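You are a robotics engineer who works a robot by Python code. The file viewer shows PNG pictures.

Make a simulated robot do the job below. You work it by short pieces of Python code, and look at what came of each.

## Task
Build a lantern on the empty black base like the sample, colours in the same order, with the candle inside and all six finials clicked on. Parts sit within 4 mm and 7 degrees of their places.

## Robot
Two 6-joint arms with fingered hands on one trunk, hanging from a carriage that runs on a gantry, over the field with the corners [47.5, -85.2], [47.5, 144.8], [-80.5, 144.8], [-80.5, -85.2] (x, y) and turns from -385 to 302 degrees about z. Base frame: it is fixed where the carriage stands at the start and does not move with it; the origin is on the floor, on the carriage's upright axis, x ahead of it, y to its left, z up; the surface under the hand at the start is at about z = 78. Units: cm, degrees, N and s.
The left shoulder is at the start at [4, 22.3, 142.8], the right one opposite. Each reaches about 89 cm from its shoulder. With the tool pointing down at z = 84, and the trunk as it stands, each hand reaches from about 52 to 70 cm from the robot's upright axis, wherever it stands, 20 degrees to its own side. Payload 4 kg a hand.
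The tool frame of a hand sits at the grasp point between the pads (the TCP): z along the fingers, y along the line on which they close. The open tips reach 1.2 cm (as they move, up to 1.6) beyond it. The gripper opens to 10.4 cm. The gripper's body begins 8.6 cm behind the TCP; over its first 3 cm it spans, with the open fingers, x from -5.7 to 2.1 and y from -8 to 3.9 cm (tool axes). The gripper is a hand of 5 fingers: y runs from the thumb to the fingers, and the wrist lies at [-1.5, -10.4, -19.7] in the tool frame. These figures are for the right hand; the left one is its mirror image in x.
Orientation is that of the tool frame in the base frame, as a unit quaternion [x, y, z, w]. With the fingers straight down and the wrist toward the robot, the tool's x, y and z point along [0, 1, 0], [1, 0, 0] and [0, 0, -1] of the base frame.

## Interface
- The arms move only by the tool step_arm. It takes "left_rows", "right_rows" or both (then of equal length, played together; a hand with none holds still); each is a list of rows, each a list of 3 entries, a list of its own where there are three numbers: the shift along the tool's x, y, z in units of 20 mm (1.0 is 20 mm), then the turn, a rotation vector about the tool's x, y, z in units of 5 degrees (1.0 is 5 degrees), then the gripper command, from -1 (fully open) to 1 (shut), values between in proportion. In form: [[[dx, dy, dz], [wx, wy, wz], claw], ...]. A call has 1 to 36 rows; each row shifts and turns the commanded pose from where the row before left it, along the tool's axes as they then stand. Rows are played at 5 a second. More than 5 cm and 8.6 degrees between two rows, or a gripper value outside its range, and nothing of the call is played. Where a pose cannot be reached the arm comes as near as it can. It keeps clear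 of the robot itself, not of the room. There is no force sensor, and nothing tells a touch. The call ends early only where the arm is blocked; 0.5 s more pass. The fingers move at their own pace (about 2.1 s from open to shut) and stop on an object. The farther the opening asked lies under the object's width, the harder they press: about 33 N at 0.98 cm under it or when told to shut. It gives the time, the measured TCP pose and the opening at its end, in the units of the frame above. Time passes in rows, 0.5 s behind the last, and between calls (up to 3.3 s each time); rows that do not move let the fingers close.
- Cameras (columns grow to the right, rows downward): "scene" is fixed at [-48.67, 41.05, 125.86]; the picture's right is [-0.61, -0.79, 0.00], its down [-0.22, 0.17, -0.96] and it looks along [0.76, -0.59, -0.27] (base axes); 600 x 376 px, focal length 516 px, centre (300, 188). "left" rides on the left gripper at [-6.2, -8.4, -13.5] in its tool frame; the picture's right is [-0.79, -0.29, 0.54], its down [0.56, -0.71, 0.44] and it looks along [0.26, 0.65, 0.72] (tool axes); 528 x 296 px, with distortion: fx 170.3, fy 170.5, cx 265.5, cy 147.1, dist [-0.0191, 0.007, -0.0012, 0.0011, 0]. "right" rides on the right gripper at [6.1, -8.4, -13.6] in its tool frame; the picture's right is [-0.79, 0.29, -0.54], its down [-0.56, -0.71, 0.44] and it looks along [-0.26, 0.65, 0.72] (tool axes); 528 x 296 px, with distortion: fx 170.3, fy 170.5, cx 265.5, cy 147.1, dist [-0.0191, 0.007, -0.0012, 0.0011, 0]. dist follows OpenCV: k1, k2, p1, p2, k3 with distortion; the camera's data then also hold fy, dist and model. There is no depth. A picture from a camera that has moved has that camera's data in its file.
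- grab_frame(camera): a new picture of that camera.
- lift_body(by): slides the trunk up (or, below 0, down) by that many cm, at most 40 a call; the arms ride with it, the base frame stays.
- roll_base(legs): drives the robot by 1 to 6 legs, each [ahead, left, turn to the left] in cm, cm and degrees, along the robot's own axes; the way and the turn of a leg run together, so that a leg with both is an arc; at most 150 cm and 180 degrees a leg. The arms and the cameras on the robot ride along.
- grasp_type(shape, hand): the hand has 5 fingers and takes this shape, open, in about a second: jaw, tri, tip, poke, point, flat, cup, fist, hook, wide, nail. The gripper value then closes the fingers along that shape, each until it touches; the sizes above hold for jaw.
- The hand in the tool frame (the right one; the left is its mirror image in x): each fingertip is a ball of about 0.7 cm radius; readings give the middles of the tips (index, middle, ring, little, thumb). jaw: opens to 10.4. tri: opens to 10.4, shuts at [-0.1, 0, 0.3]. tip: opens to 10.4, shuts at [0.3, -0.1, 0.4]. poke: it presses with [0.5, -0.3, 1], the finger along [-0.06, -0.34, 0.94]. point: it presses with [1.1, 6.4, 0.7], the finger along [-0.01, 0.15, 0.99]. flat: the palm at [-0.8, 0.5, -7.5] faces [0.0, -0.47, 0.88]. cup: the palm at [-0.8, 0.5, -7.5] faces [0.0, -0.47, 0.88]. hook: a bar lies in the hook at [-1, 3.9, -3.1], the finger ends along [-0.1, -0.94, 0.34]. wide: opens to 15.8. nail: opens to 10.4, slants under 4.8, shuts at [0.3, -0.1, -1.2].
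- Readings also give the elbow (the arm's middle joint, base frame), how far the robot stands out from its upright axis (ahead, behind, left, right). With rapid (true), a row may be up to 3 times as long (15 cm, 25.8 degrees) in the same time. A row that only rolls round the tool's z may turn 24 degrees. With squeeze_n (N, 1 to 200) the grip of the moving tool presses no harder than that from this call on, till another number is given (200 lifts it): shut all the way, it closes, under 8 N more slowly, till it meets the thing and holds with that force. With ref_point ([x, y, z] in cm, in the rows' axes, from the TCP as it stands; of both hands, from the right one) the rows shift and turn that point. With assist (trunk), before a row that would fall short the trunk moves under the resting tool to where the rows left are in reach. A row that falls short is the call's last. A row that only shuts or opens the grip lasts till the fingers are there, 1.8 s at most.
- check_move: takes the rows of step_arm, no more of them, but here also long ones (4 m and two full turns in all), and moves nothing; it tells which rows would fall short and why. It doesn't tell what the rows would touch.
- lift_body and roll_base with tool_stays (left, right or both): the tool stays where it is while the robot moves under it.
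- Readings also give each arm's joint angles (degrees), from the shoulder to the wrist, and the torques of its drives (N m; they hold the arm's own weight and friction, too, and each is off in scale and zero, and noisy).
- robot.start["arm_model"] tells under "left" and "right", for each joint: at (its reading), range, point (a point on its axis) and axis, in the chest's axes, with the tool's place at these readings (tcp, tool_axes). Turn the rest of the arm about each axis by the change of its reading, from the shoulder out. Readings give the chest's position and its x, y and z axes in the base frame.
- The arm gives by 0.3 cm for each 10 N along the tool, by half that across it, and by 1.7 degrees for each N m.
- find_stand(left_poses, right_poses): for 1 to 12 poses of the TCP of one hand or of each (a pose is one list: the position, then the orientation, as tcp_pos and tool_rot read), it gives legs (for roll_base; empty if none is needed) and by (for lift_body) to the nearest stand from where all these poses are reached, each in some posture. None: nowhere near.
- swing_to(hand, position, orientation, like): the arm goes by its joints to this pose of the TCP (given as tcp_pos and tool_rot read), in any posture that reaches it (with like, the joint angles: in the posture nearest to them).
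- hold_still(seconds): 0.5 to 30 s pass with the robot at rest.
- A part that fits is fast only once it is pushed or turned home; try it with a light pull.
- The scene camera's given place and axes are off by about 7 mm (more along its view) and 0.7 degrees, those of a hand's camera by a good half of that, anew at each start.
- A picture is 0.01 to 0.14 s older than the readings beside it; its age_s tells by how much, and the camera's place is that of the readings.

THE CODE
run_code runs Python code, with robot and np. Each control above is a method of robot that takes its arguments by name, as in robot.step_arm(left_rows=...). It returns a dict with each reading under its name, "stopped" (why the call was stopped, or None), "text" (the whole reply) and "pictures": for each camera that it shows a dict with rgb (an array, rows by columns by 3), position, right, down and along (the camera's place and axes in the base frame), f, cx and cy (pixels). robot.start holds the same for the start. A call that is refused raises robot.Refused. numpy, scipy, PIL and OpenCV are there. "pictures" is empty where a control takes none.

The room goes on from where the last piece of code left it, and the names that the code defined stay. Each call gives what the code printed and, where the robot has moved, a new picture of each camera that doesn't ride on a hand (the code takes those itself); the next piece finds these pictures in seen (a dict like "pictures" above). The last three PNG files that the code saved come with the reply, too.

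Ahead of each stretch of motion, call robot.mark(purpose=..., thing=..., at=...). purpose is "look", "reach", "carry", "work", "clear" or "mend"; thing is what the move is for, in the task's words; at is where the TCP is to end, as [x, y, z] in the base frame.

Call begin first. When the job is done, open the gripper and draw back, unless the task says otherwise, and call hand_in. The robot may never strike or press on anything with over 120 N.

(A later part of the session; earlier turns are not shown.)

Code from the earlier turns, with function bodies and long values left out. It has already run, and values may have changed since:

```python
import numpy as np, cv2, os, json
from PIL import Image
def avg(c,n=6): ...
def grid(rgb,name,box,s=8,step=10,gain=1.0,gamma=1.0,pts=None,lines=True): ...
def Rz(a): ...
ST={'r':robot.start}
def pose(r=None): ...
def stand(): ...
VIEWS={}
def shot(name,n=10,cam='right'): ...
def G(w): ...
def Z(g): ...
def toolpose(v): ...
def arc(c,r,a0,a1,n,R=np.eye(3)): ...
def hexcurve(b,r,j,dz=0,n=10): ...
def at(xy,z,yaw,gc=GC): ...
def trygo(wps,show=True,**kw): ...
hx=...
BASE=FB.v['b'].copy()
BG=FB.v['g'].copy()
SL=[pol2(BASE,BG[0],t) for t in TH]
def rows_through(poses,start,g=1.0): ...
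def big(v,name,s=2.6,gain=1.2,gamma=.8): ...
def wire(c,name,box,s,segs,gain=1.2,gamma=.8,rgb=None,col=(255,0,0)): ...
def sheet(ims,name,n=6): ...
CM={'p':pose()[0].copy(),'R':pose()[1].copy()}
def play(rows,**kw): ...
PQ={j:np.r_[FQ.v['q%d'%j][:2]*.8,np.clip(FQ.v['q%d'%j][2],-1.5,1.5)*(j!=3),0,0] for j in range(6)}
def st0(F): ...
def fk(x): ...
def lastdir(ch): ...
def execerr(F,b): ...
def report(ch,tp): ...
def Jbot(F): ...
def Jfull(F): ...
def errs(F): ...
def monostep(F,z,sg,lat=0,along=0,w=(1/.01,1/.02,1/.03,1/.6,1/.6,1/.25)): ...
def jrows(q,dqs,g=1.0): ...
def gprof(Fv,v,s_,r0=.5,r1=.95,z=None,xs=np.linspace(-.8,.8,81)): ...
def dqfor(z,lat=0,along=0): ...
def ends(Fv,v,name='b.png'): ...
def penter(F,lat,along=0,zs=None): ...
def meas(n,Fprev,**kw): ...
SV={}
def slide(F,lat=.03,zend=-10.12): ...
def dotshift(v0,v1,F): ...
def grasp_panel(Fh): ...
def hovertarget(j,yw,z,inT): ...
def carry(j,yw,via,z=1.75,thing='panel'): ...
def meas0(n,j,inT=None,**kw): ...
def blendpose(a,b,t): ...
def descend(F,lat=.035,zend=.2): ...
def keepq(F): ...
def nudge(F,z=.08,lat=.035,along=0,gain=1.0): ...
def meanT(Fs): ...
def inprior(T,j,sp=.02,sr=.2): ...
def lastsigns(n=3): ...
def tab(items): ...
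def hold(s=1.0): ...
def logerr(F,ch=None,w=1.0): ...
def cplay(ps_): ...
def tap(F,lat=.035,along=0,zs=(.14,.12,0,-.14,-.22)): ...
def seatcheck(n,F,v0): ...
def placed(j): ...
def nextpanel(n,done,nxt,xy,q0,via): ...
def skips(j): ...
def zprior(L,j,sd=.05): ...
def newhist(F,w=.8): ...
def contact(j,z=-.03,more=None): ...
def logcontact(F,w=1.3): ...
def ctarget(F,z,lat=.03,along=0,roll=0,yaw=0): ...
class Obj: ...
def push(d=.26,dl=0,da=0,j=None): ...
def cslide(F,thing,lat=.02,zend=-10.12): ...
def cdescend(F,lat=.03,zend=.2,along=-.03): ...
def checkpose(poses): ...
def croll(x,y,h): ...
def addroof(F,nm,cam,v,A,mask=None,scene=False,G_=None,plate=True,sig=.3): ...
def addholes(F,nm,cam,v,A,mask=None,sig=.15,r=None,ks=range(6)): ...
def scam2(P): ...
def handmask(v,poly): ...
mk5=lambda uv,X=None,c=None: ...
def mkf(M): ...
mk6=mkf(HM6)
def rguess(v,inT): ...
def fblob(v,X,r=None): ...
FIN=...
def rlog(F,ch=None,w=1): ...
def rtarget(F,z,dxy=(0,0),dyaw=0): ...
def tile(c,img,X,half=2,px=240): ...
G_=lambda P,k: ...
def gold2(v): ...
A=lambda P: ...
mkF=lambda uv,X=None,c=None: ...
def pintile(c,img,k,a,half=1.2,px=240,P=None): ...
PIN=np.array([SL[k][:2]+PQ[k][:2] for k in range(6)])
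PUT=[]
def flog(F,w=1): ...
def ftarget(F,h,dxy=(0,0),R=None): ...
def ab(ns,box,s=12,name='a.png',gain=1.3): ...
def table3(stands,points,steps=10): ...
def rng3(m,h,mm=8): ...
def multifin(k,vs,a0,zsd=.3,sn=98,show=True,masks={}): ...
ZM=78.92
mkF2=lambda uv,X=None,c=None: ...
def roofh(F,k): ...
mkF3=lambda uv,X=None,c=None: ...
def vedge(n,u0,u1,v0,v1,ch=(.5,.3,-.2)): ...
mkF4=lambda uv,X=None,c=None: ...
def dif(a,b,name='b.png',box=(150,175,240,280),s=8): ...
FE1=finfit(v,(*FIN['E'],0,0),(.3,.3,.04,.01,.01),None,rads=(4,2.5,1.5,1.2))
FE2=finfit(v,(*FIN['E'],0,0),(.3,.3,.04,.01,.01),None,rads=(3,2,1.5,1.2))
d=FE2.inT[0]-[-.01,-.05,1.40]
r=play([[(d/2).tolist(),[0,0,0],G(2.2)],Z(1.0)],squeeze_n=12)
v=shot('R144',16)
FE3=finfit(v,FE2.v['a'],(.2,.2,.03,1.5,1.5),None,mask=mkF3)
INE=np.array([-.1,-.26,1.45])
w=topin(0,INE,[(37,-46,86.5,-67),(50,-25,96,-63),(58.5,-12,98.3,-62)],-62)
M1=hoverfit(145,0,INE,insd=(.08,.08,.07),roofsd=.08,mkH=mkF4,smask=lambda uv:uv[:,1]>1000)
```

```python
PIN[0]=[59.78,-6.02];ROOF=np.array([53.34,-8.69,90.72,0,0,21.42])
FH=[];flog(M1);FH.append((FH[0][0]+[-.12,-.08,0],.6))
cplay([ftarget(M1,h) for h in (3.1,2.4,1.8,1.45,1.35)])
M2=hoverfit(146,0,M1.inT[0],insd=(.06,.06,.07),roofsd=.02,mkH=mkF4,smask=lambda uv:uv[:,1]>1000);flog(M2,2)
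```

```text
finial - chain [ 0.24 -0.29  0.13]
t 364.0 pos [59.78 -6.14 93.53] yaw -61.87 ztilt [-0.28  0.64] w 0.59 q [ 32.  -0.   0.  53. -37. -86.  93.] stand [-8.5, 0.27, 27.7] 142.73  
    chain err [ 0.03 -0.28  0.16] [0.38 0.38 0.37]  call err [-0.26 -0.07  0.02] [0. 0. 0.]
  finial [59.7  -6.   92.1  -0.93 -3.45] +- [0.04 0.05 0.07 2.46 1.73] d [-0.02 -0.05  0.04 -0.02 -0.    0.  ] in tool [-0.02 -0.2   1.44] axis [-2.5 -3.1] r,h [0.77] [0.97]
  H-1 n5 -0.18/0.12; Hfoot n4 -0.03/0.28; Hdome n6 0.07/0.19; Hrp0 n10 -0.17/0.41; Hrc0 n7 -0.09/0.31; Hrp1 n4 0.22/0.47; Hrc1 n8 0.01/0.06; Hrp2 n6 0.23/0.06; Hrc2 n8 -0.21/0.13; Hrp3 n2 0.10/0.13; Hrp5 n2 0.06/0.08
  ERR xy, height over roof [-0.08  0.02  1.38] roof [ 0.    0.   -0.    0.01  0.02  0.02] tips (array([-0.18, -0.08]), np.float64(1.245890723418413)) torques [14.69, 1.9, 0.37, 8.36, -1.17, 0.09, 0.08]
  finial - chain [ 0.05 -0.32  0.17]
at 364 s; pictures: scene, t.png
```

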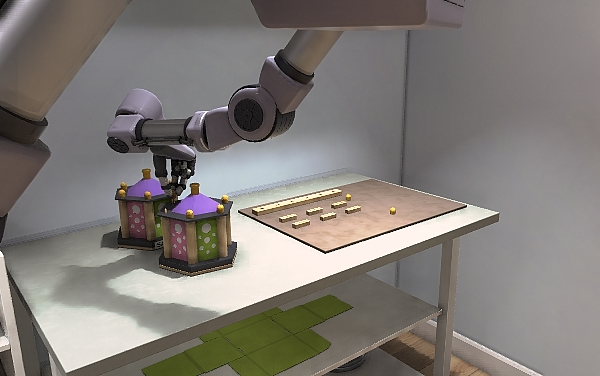

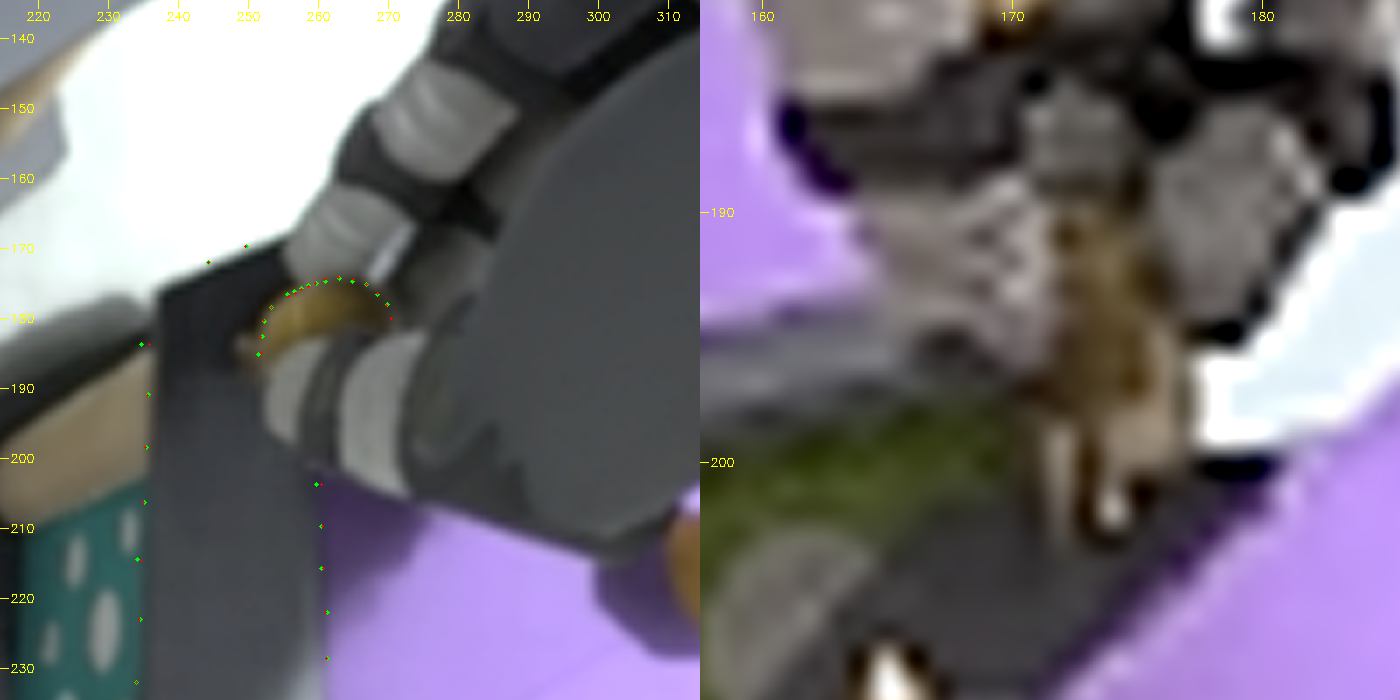

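```python
cplay([ftarget(M2,h,(.06,0)) for h in (1.2,.95,.72,.6)])
M3=hoverfit(147,0,M1.inT[0],insd=(.06,.06,.1),roofsd=.05,mkH=mkF4,smask=lambda uv:uv[:,1]>1000);flog(M3,2)
```

```text
t 365.2 pos [59.85 -6.16 92.66] yaw -61.87 ztilt [-0.28  0.64] w 0.59 q [ 32.  -0.   0.  51. -37. -84.  94.] stand [-8.5, 0.27, 27.7] 142.73  
    chain err [ 0.02 -0.29  0.05] [0.38 0.38 0.37]  call err [-0.01 -0.01 -0.11] [0. 0. 0.]
  finial [59.76 -6.01 91.21  0.23 -3.19] +- [0.05 0.06 0.09 2.53 1.64] d [ 0.01 -0.05  0.03 -0.01 -0.03  0.01] in tool [-0.03 -0.21  1.44] axis [-2.9 -1.9] r,h [0.77] [0.98]
  H-1 n5 -0.12/0.08; Hfoot n4 -0.04/0.09; Hdome n7 0.04/0.22; Hrp0 n9 -0.09/0.36; Hrc0 n6 -0.20/0.32; Hrp1 n3 0.44/0.28; Hrc1 n8 -0.03/0.12; Hrp2 n6 0.16/0.09; Hrc2 n8 -0.16/0.08; Hrp3 n2 0.03/0.01
  ERR xy, height over roof [-0.02  0.01  0.49] roof [-0.    0.03 -0.01 -0.    0.03  0.01] tips (array([-0.18, -0.08]), np.float64(1.245890723418413)) torques [14.65, 1.53, 0.52, 8.45, -1.2, 0.02, 0.08]
  finial - chain [ 0.05 -0.31  0.04]
at 365 s; pictures: scene, t.png
```

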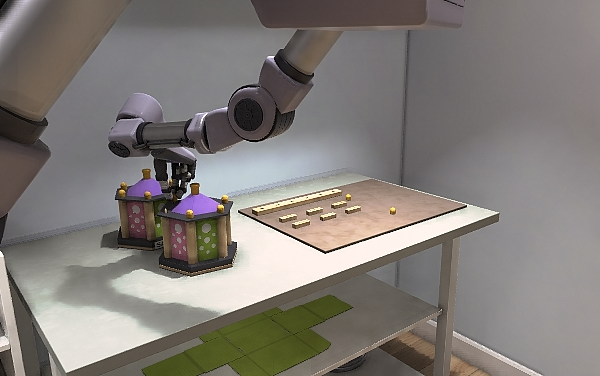

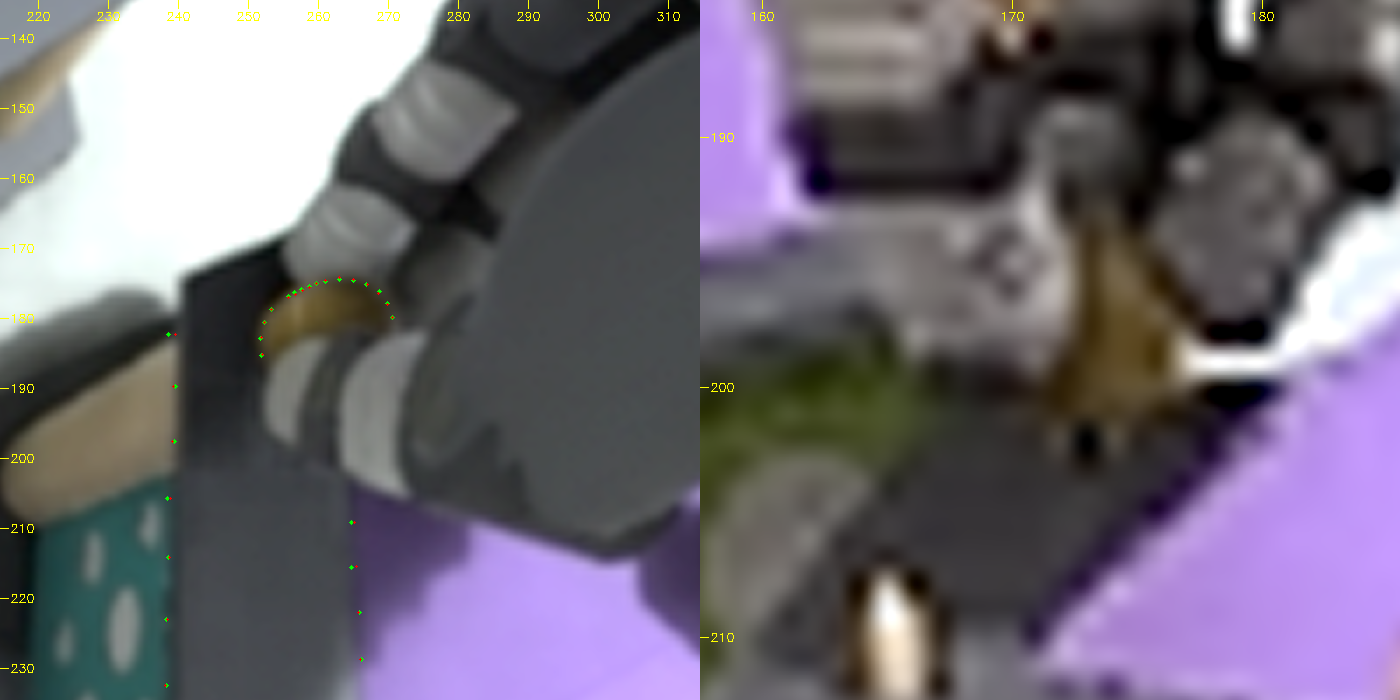

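```python
def jac(q):
    q=np.array(q,float);p0,R0=fk(q);J=[]
    for i in range(6):
        d=q.copy();d[i]+=.1;p1,_=fk(d);J.append((p1-p0)/np.radians(.1))
    return Rz(27.7)@np.array(J).T
for nm,q in dict(j2=[-1,12,103,22,-66,-16],j4=[0,12,94,-17,-70,53],j3=[5,-2,89,-39,-87,80],j0=[32,0,51,-37,-84,94]).items():
    J=jac(q)
    print(nm,[ (lambda d:(d/d[2]).round(2)[:2].tolist()+[round(d[2]/1000,2)])(J@np.diag(c)@J.T@[0,0,1]) for c in ([1,1,1,0,0,0],[1,1,1,3,3,3],[1,1,1,8,8,8],[.3,.3,1,5,5,5])],'elbow arm',round(J[2,2],1))
```

```text
j2 [[0.73, 0.37, np.float64(3.54)], [0.83, 0.38, np.float64(3.83)], [0.96, 0.4, np.float64(4.33)], [0.77, 0.41, np.float64(2.67)]] elbow arm 40.0
j4 [[0.8, 0.2, np.float64(3.62)], [0.84, 0.1, np.float64(4.24)], [0.87, -0.01, np.float64(5.27)], [0.73, 0.05, np.float64(3.14)]] elbow arm 38.2
j3 [[0.89, 0.17, np.float64(2.97)], [0.85, -0.02, np.float64(3.7)], [0.8, -0.2, np.float64(4.9)], [0.67, -0.22, np.float64(2.91)]] elbow arm 34.1
j0 [[0.83, 0.18, np.float64(4.05)], [0.8, 0.03, np.float64(4.75)], [0.77, -0.14, np.float64(5.92)], [0.71, -0.16, np.float64(3.11)]] elbow arm 32.4
at 365 s; pictures: none, as the robot has not moved
```

```python
press(M3,give=(.42,0),depth=.52,dxy=(-.03,0));sk0=('Sp1','Sp2','Sp0','Sp5','Sc5')
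Rx=state(148,M3,sk0)
grid(VIEWS['R148']['rgb'],'b.png',(190,140,310,280),6,gain=1.8,gamma=.75,lines=False)
```

```text
t 366.5 pos [59.84 -6.21 92.07] yaw -61.98 ztilt [0.06 0.25] w 0.63 q [ 32.  -0.   0.  50. -38. -84.  95.] stand [-8.5, 0.27, 27.7] 142.86  
    chain err [ 0.28 -0.33  0.54] [-0.01  0.05  0.26]  call err [ 0.27 -0.05  0.49] [-0.39 -0.33 -0.11]
[[0.6, 0.9, 0.44], [-1.04, 0.69, 0.45], [-2.65, -0.47, -6.56], [-4.29, -0.75, -7.13], [-0.01, -1.31, 0.31]] [10.27, -0.29, 0.37, 4.96, -0.16, -0.38, -0.02]
  roof [53.26 -8.73 90.71  0.09  0.35 21.44] in tool [-7.01 -0.88  1.38] axis [0.35 0.05]
  hole [59.76 -6.18 90.68] finial [59.73 -6.04 90.66]
at 366 s; pictures: scene, b.png
```

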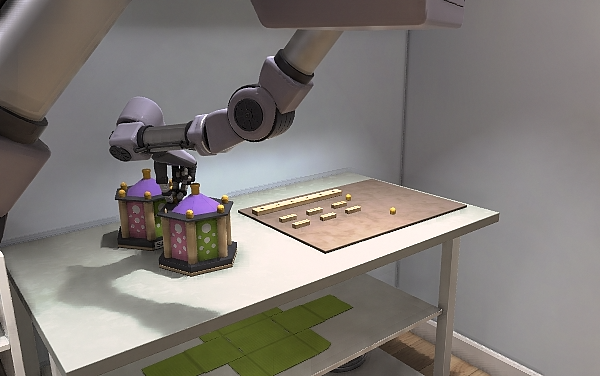

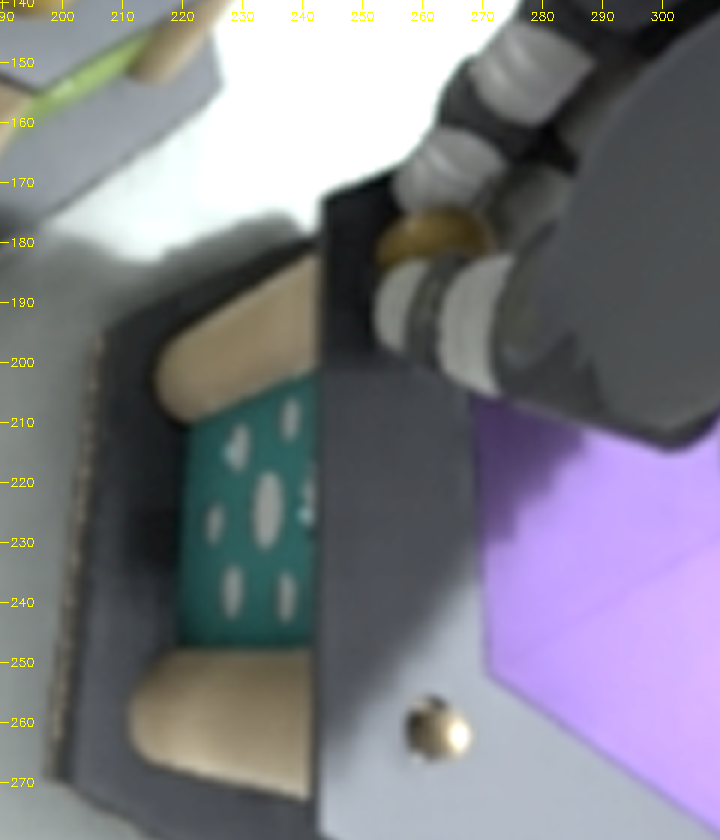

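```python
pull(M3,give=(.42,0),h=.42,dxy=(-.03,0));Rx=state(149,M3,sk0);print([float(rW(Rx.v['a'],hx(6.984,k)[None])[0][2].round(2)) for k in range(6)])
dif(149,147)
ims=[]
for n in (148,149):
    grid(VIEWS['R%d'%n]['rgb'],'a.png',(190,140,310,280),6,gain=1.8,gamma=.75,lines=False);ims.append(np.array(Image.open('a.png')))
sheet(ims,'a.png',2)
```

```text
t 367.6 pos [59.7  -6.19 92.57] yaw -62.09 ztilt [-0.25  0.06] w 0.6 q [ 32.  -0.   0.  50. -37. -84.  94.] stand [-8.5, 0.27, 27.7] 142.77  
    chain err [-0.08 -0.31  0.1 ] [-0.2   0.36  0.15]  call err [-0.36  0.02 -0.44] [-0.19  0.31 -0.11]
[[0.6, 0.9, 0.44], [-0.98, 0.79, 0.38], [-2.65, -0.47, -6.56], [-4.29, -0.75, -7.13], [-0.01, -1.31, 0.31]] [14.42, 1.3, 0.64, 9.05, -1.24, -0.06, 0.0]
  roof [53.14 -8.72 90.87  0.34 -0.79 21.45] in tool [-7.   -0.84  1.7 ] axis [-1.08 -0.27]
  hole [59.64 -6.17 90.98] finial [59.6  -6.02 91.09]
[90.98, 90.93, 90.82, 90.77, 90.82, 90.92]
at 368 s; pictures: scene, b.png, a.png
```

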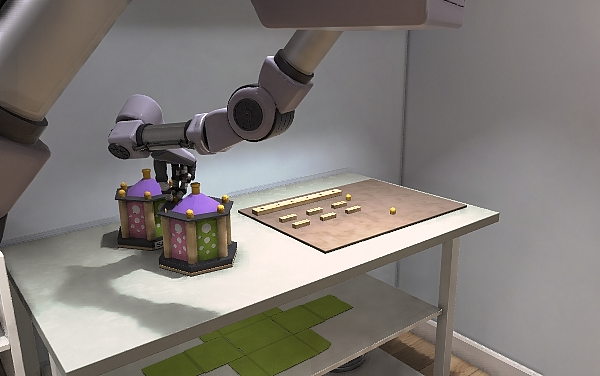

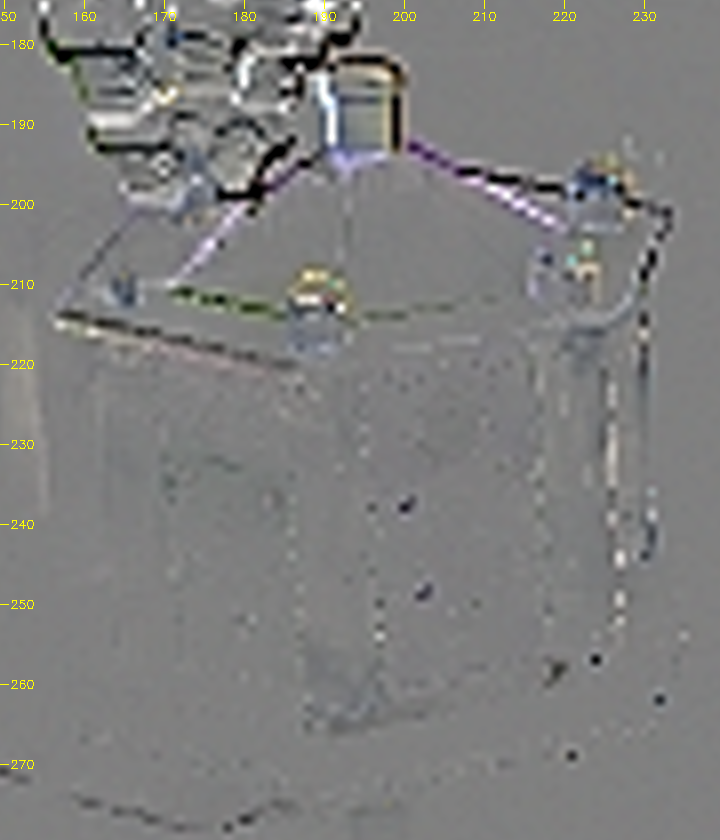

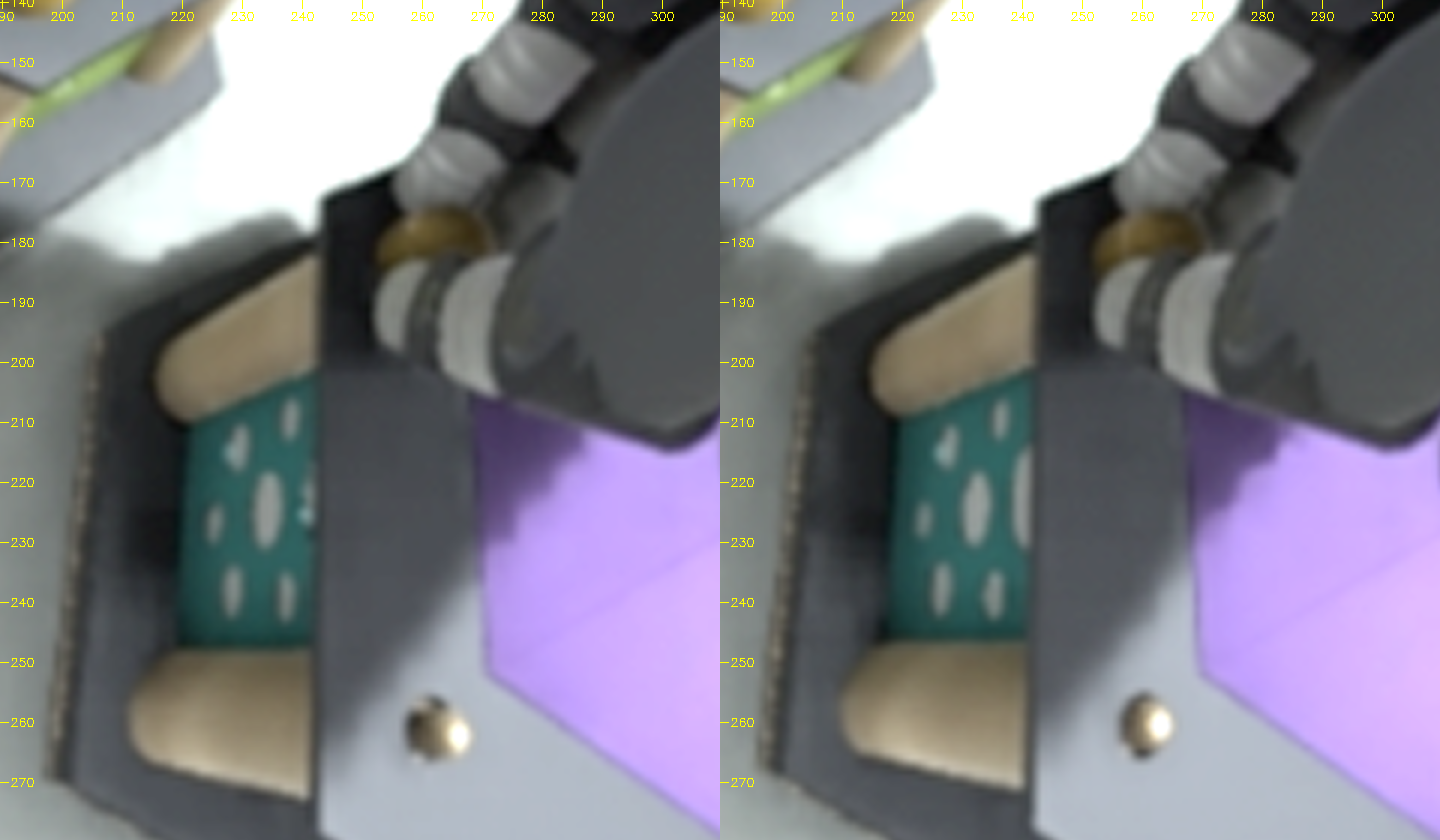

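```python
robot.mark(purpose='work',thing='finial',at=list(map(float,ftarget(M3,0)[0])))
c0=(CM['p'].copy(),CM['R'].copy())
play(rows_through([ftarget(M3,h,(-.06+.4*min(h,0),0)) for h in (.2,0,-.1,-.12)],c0)+[Z(G(2.8))]);PUT.append(0)
v=shot('R150',16);SV[150]=avg('scene',12)
Ry=rooffit(v,ROOF,(.3,.3,.15,.6,.6,2),mk6,holes=(),rads=(2,1.5,1.2),S=SV[150],skip=sk0,show=False)
Q0=finfit(v,(*PIN[0],90.74,0,0),(.2,.2,.04,1,1),None,rads=(3,2,1.5),draw=False)
p,R=pose();PIN[1]=[54.17,-1.72]
w=[(p+[0,0,3.3],R,G(3.0),2.0),(*at((56.5,-2.5),96.5,-30),G(3.8)),(*at(PIN[1],96.0,-8),G(4.2))];look(w)
grid(v['rgb'],'a.png',(190,140,350,290),6,gain=1.5,gamma=.75,lines=False)
```

```text
t 369.9 pos [59.69 -6.28 91.88] yaw -62.09 ztilt [-0.17  0.19] w 2.79 q [ 32.  -0.   0.  50. -37. -84.  95.] stand [-8.5, 0.27, 27.7] 142.77  
    chain err [-0.01 -0.4  -0.05] [-0.06  0.27  0.15]  call err [ 0.07 -0.09 -0.15] [ 0.14 -0.08 -0.  ]
  roof [53.34 -8.71 90.7  -0.06  0.09 21.5 ] in tool [-6.79 -0.82  1.27] axis [-0.09 -0.3 ]
  finial [59.75 -6.07 90.74 -0.28 -0.59] +- [0.07 0.08 0.04 0.97 0.81] d [ 0.    0.01 -0.01  0.    0.01 -0.  ] in tool [ 0.17 -0.14  1.12] axis [-0.5 -0.8] r,h [0.77] [0.97]
  H-1 n5 -0.09/0.13; H1 n5 0.14/0.14; Hfoot n8 0.04/0.13; Hdome n12 -0.07/0.27
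13
[[ 60  -6  92 -62  33   0  49 -37 -83  95  23]
 [ 60  -6  92 -62  33   0  50 -37 -84  94  23]
 [ 60  -6  94 -62  32   0  54 -37 -87  92  23]
 [ 60  -6  95 -60  31   0  57 -37 -88  89  23]
 [ 59  -5  95 -55  29  -1  62 -38 -86  84  22]
 [ 58  -5  96 -48  26  -2  67 -38 -84  77  21]
 [ 58  -4  96 -41  24  -3  71 -37 -82  70  20]
 [ 57  -3  96 -34  22  -4  75 -36 -80  63  19]
 [ 56  -2  96 -27  19  -4  79 -34 -77  56  19]
 [ 55  -2  96 -20  17  -4  83 -32 -75  50  19]
 [ 55  -2  96 -15  15  -4  85 -29 -73  44  19]
 [ 54  -2  96 -11  14  -4  87 -27 -72  40  19]
 [ 54  -2  96  -9  14  -3  88 -26 -72  38  20]
 [ 54  -2  96  -8  13  -3  89 -25 -72  37  20]] min margin 19 at row 8, max joint step 7
every row is in reach
at 370 s; pictures: scene, a.png
```

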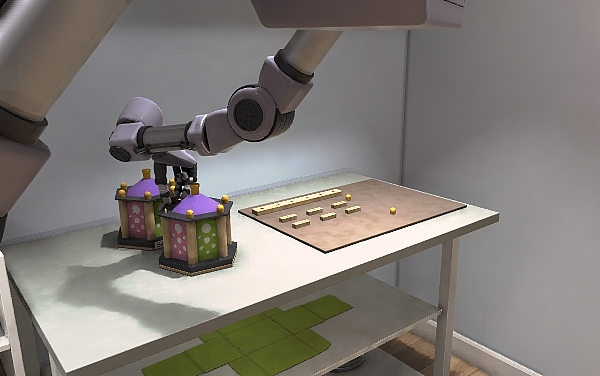

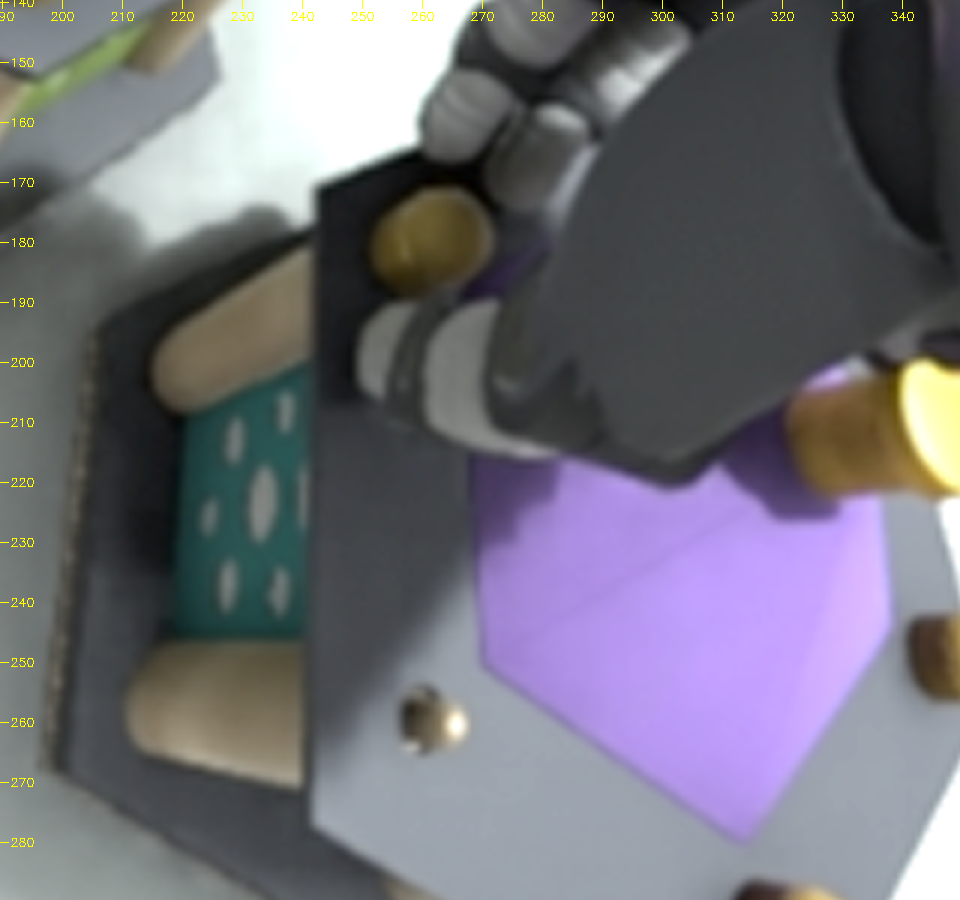

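```python
ims=[]
for a_,b_ in ((142,98),(117,108)):
    dif(a_,b_,'b.png',(150,175,240,280),8);ims.append(np.array(Image.open('b.png')))
sheet(ims,'b.png',2)
v=VIEWS['R150'];c=dict(Ry.c);c['rgb']=v['rgb'];segs=[]
for j in range(6):
    X=hexcurve(BASE,BG[3],j)[0];segs.append((X[0],X[-1]))
for j in (0,1,2):
    X=arc(SL[j]+[PQ[j][0],PQ[j][1],0],1.05,0,360,25)[0];segs+=[(X[i],X[i]) for i in range(24)]
wire(c,'a.png',(190,170,260,296),9,segs,gain=1.8,gamma=.7)
```

```text
at 370 s; pictures: b.png, a.png
```

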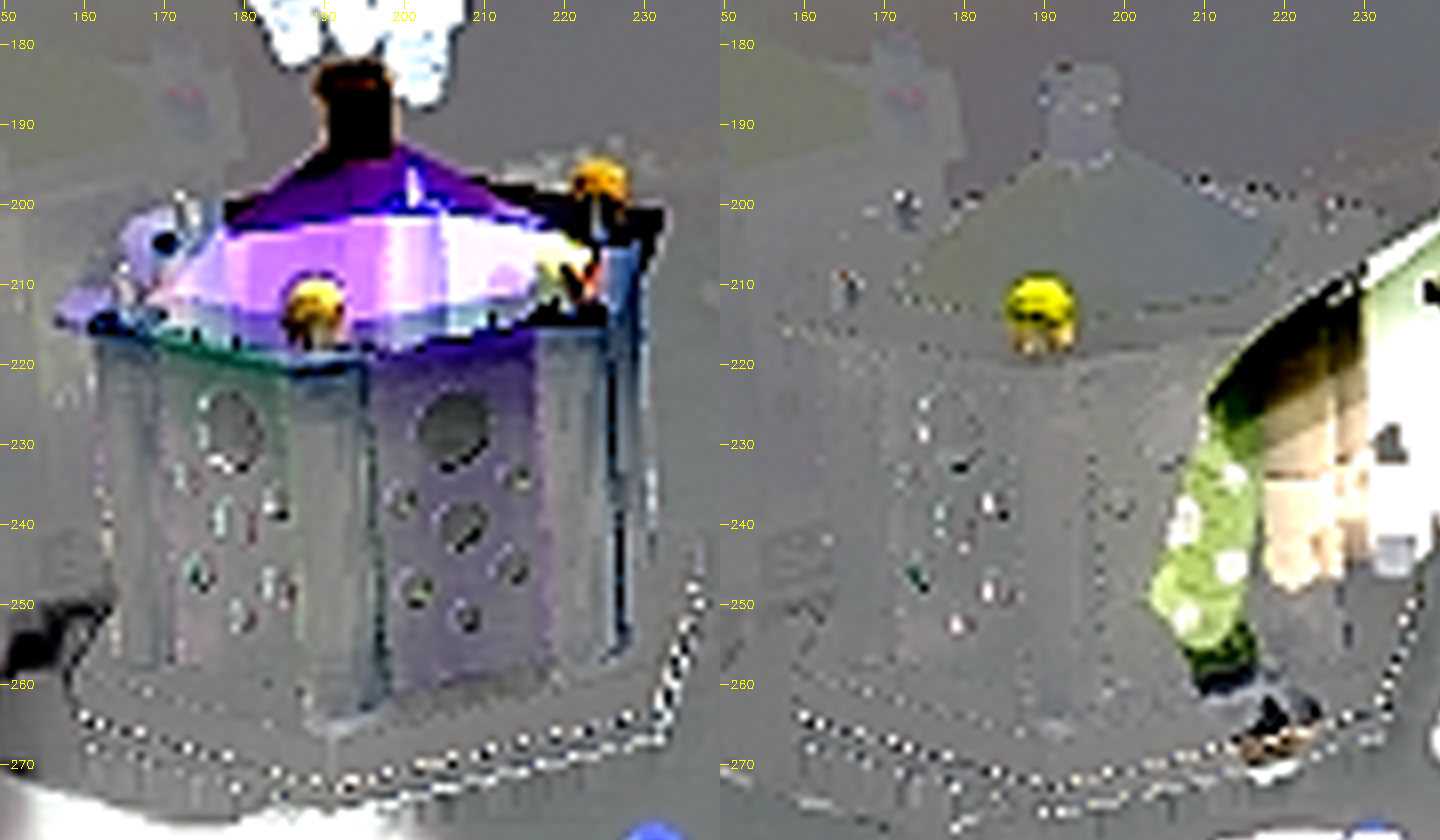

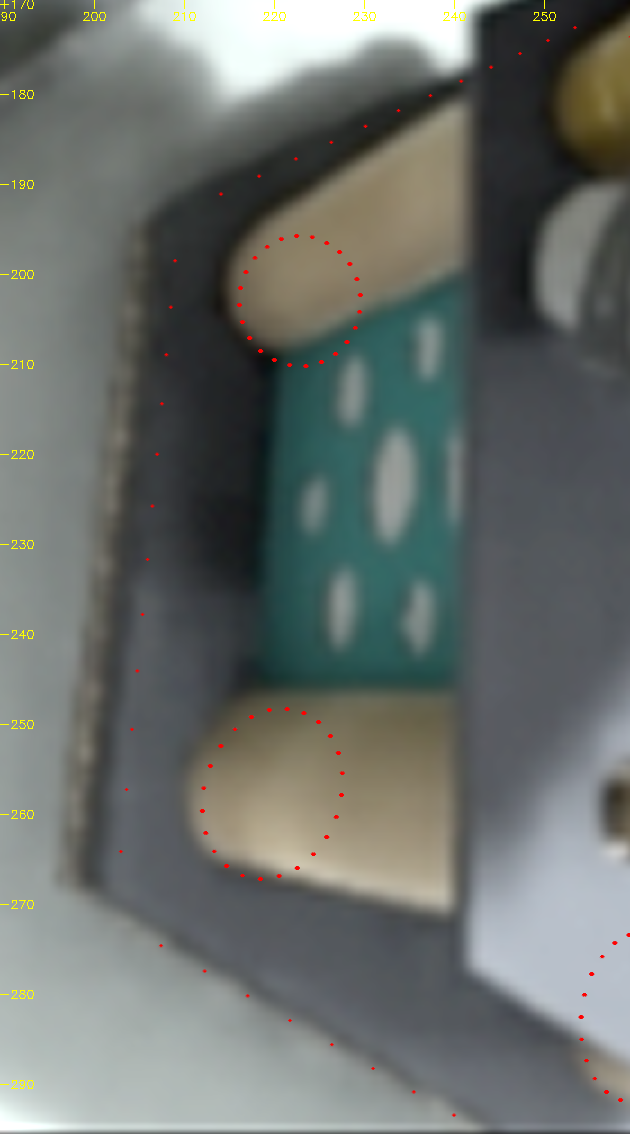

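```python
p,R=pose()
w=[(p+[0,0,3.3],R,G(3.0),2.0),(*at((56.8,-3),98.3,-32),G(3.8)),(*at(PIN[1],99.3,-8),G(4.2))]
robot.mark(purpose='clear',thing='finial',at=[54.2,-1.7,99.3])
trygo(w)
v=shot('R151',16);SV[151]=avg('scene',12)
Ry=rooffit(v,ROOF,(.3,.3,.15,.6,.6,2),mk5,holes=(),rads=(2,1.5,1.2),S=SV[151],skip=('Sp1','Sp2'),show=False)
Ry.v['rf']=Ry.v['a'];Ry.n=151;PIN[5]=[58.82,-13.0];pins(Ry,(1,5));big(v,'b.png')
s=stand();loc=Rz(s[2]).T@(pose()[0]-[s[0],s[1],0]);print(loc,np.array(FIN['D'])-Rz(12)@loc)
```

```text
min margin 19 at row 9, max joint step 7
t 372.9 pos [54.1 -1.5 99.4] yaw -7.87 ztilt [ 0.08 -0.09] w 3.95 q [ 14.  -4.   0.  94. -25. -77.  34.] stand [-8.5, 0.27, 27.7] 142.77  
    chain err [-0.05 -0.34  0.07] [-0.15  0.2   0.28]  call err [-0.06  0.07  0.1 ] [-0.09 -0.08  0.13]
   rows 13 err [-0.06  0.07  0.1 ] [-0.09 -0.08  0.13]
  roof [53.31 -8.68 90.71 -0.03  0.32 21.41] in tool [-7.17  0.21  8.68] axis [-0.01  0.33]
  pin - hole [(1, [-0.19, 0.06]), (5, [0.05, 0.04])]
[ 54.6  -30.67  99.4 ] [-14.71 -47.16 -20.48]
at 373 s; pictures: scene, a.png, b.png
```

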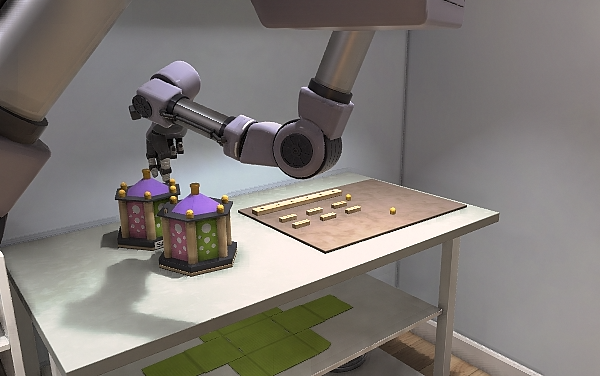

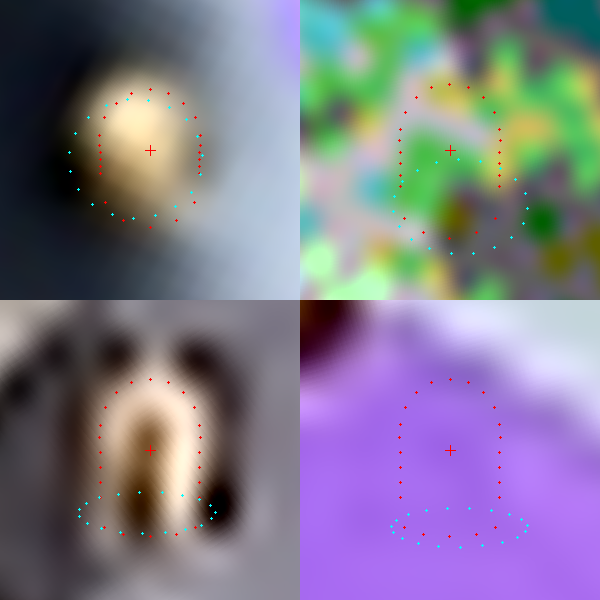

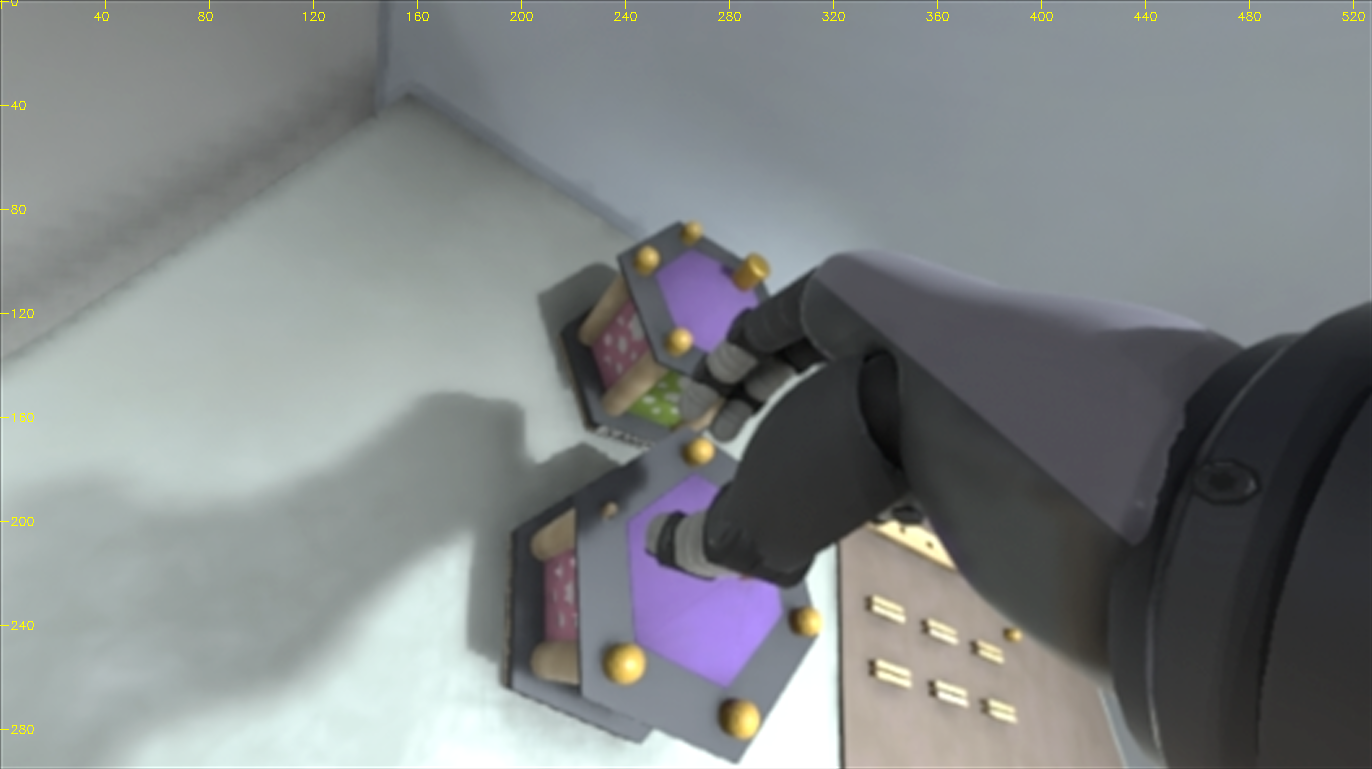

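```python
PIN[1]=[54.26,-1.71]
robot.mark(purpose='reach',thing='finial',at=[45.08,-65.8,80.35])
croll(-14.7,-47.2,12)
v=shot('R152',12);SV[152]=avg('scene',6)
FD0=finfit(v,(*FIN['D'],0,0),(.3,.3,.04,.01,.01),None,rads=(4,2.5,1.5,1.2));big(v,'a.png')
```

```text
t 375.9 pos [ 44.99 -65.72  99.42] yaw -23.41 ztilt [ 0.16 -0.03] w 3.95 q [ 14.  -4.   0.  94. -25. -77.  34.] stand [-14.48, -47.31, 12.1] 142.81  
    chain err after roll [-0.49 -0.18  0.09]
  finial [ 45.18 -65.91  78.92  -0.    -0.  ] +- [0.08 0.08 0.04 0.01 0.01] d [-0.01  0.01  0.01  0.02  0.01 -0.  ] in tool [-0.13  0.15 20.47] axis [-0.   0.1] r,h [0.74] [0.95]
  H-1 n5 -0.15/0.02; H1 n5 -0.14/0.02; Hfoot n8 0.21/0.08; Hdome n12 0.10/0.12
at 376 s; pictures: scene, t.png, a.png
```

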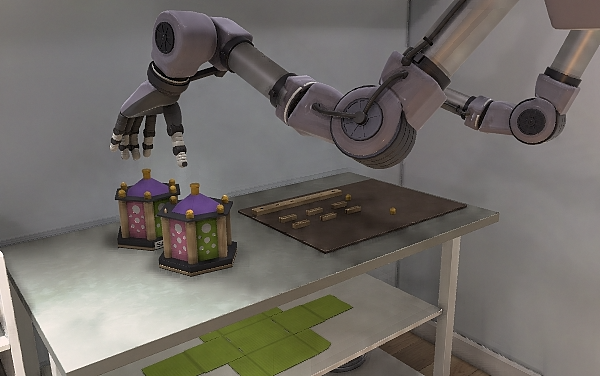

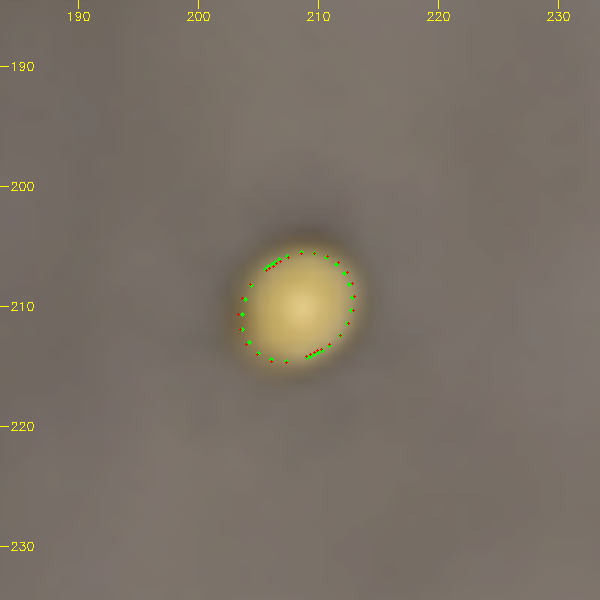

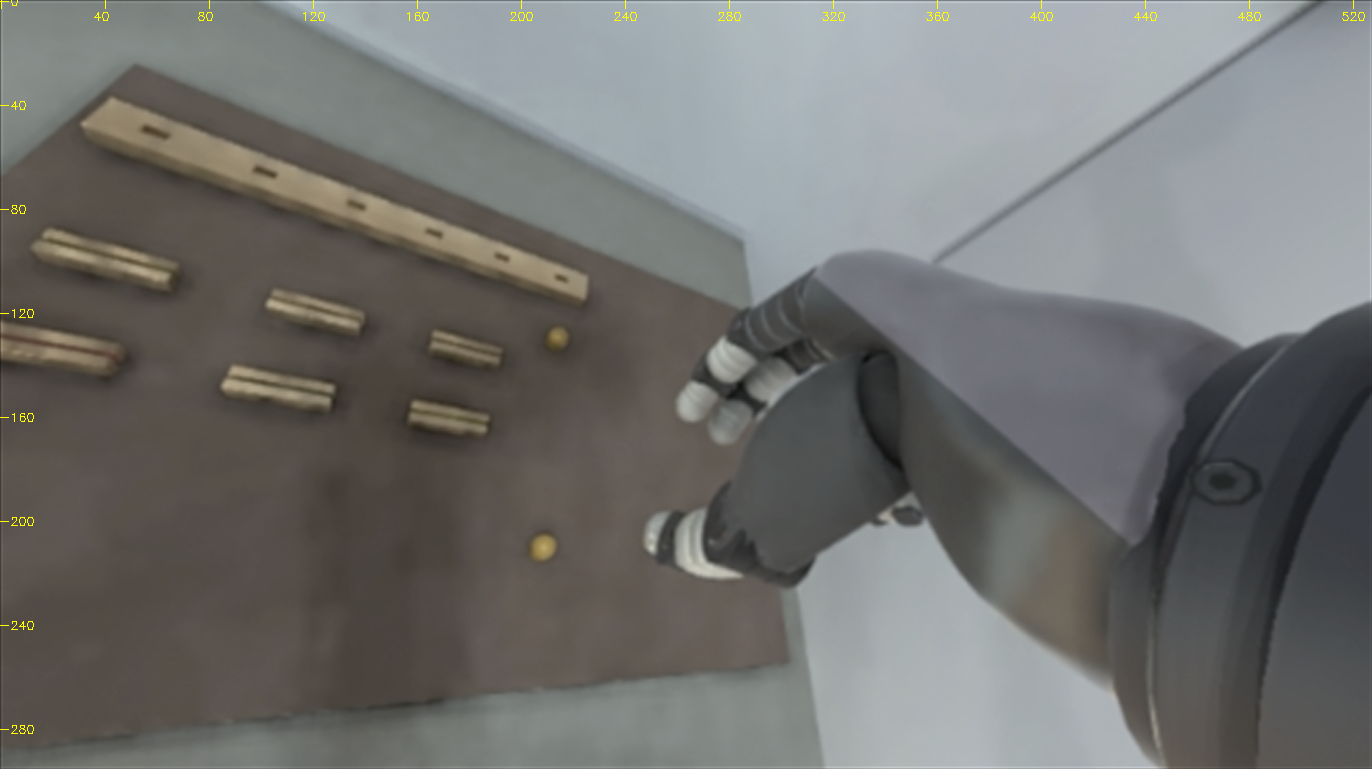

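```python
D_=np.array([45.13,-65.85]);GF=np.array([-.02,-.03,0]);yb=-23.4
w=[(*at(D_,84,yb,GF),G(3.8),4.0),(*at(D_,82.4,yb,GF),G(3.4),2.0),(*at(D_,ZM+1.48,yb,GF),G(3.2),1.0)]
trygo(w)
v=shot('R153',16);print(ST['r']['right_fingertips'],ST['r']['right_joint torques'])
FD1=finfit(v,(*D_,ZM,0,0),(.3,.3,.04,.01,.01),None,rads=(3,2,1.5,1.2))
```

```text
min margin 19 at row 0, max joint step 7
t 379.0 pos [ 45.14 -65.75  80.27] yaw -23.41 ztilt [ 0.16 -0.03] w 3.39 q [ 15.  -2.   0.  54. -34. -43.  55.] stand [-14.49, -47.35, 12.1] 142.81  
    chain err [-0.55 -0.1  -0.04] [-0.05 -0.04  0.32]  call err [-0.03  0.09 -0.13] [-0.03 -0.16 -0.01]
   rows 10 err [-0.03  0.09 -0.13] [-0.03 -0.16 -0.01]
[[0.8, 2.29, 0.39], [-1.07, 2.3, 0.35], [-2.56, -0.72, -5.58], [-4.19, -0.95, -6.18], [0.0, -2.46, 0.35]] [10.68, -0.2, 0.43, 8.43, -0.96, 0.64, 0.05]
  finial [ 45.02 -65.7   78.92   0.     0.  ] +- [0.07 0.08 0.04 0.01 0.01] d [ 0.01 -0.01 -0.01 -0.   -0.    0.  ] in tool [-0.01 -0.2   1.34] axis [0.  0.1] r,h [0.78] [0.97]
  H-1 n5 -0.03/0.09; H1 n5 -0.12/0.15; Hfoot n8 -0.03/0.18; Hdome n12 0.03/0.15
at 379 s; pictures: scene, t.png
```

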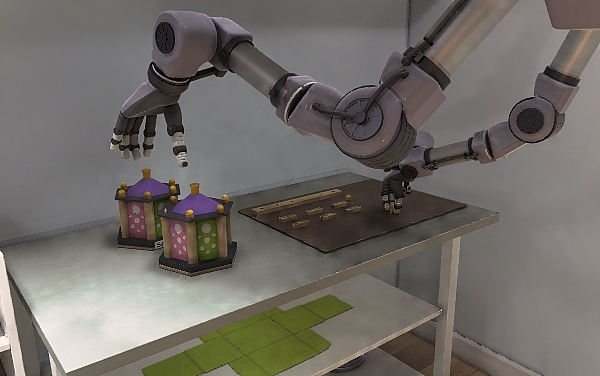

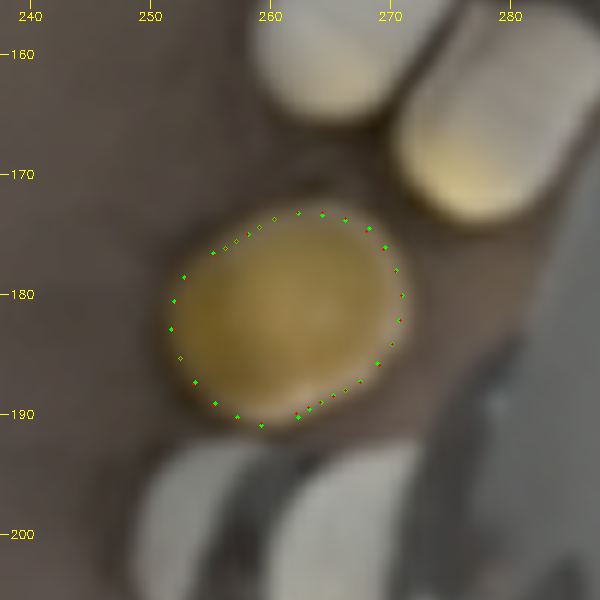

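```python
d=FD1.inT[0]-[-.01,-.1,1.37]
r=play([[(d/2).tolist(),[0,0,0],G(2.4)],Z(1.0)],squeeze_n=12);print('  tips',tipcentre(),r['right_fingertips'])
v=shot('R154',16);FD2=finfit(v,FD1.v['a'],(.2,.2,.03,1.5,1.5),None,mask=mkF4)
```

```text
t 380.6 pos [ 45.26 -65.86  80.42] yaw -23.41 ztilt [ 0.16 -0.03] w 0.89 q [ 15.  -2.   0.  55. -34. -44.  55.] stand [-14.49, -47.35, 12.1] 142.79  
    chain err [-0.34 -0.24  0.08] [-0.05 -0.04  0.32]  call err [ 0.21 -0.15  0.12] [0. 0. 0.]
  tips (array([-0.07, -0.3 ]), np.float64(1.368999808651627)) [[0.62, 0.88, 0.42], [-1.0, 0.7, 0.41], [-2.56, -0.72, -5.58], [-4.19, -0.95, -6.18], [0.01, -1.67, 0.32]]
  finial [ 44.84 -65.75  78.92   0.32  -1.5 ] +- [0.08 0.08 0.03 1.38 1.32] d [ 0.02  0.01  0.01 -0.    0.01 -0.  ] in tool [-0.08 -0.41  1.53] axis [-0.9 -1.1] r,h [0.75] [0.95]
  H-1 n5 -0.12/0.17; Hfoot n3 0.10/0.10; Hdome n5 0.11/0.21
at 381 s; pictures: scene, t.png
```

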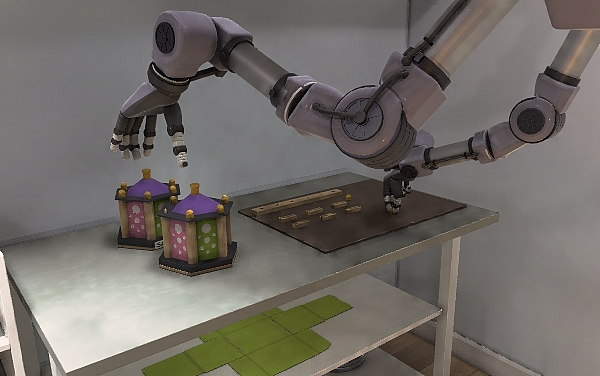

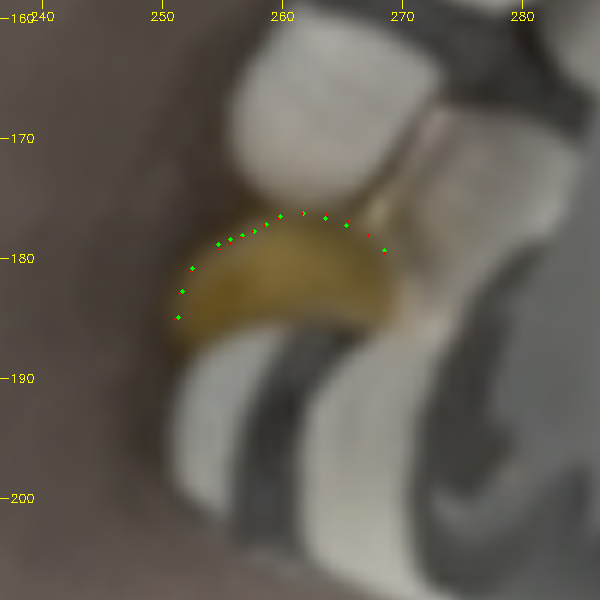

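```python
p,R=pose();robot.mark(purpose='carry',thing='finial',at=[54.26,-1.71,92.2])
trygo([(p+[0,0,2],R,1.0,1.5),(np.r_[p[:2],99.4],R,1.0,4.0)])
v=shot('R155',16);p,R=toolpose(v);print(tipcentre(),ST['r']['right_fingertips'])
FD3=finfit(v,np.r_[p+R@[-.08,-.35,1.5],0,0],(.2,.2,.06,3,3),None,mask=mkF4)
```

```text
min margin 19 at row 9, max joint step 8
t 382.7 pos [ 45.15 -65.85  99.39] yaw -23.41 ztilt [ 0.16 -0.03] w 0.64 q [ 15.  -4.   0.  93. -25. -77.  34.] stand [-14.49, -47.35, 12.1] 142.79  
    chain err [-0.46 -0.22  0.07] [-0.05 -0.04  0.32]  call err [-0.11  0.01 -0.01] [0. 0. 0.]
   rows 9 err [-0.11  0.01 -0.01] [0. 0. 0.]
(array([-0.13, -0.11]), np.float64(1.161942687829127)) [[0.62, 0.77, 0.42], [-0.85, 0.8, 0.35], [-2.71, -0.47, -6.6], [-4.36, -0.65, -6.93], [-0.01, -1.27, 0.31]]
  finial [ 44.83 -65.79  97.91   3.58  -4.62] +- [0.08 0.08 0.06 2.47 1.98] d [-0.    0.   -0.02 -0.01  0.01 -0.  ] in tool [-0.09 -0.33  1.47] axis [-5.1 -2.7] r,h [0.77] [0.98]
  H-1 n5 -0.15/0.13; Hfoot n4 -0.04/0.12; Hdome n6 0.09/0.34
at 383 s; pictures: scene, t.png
```

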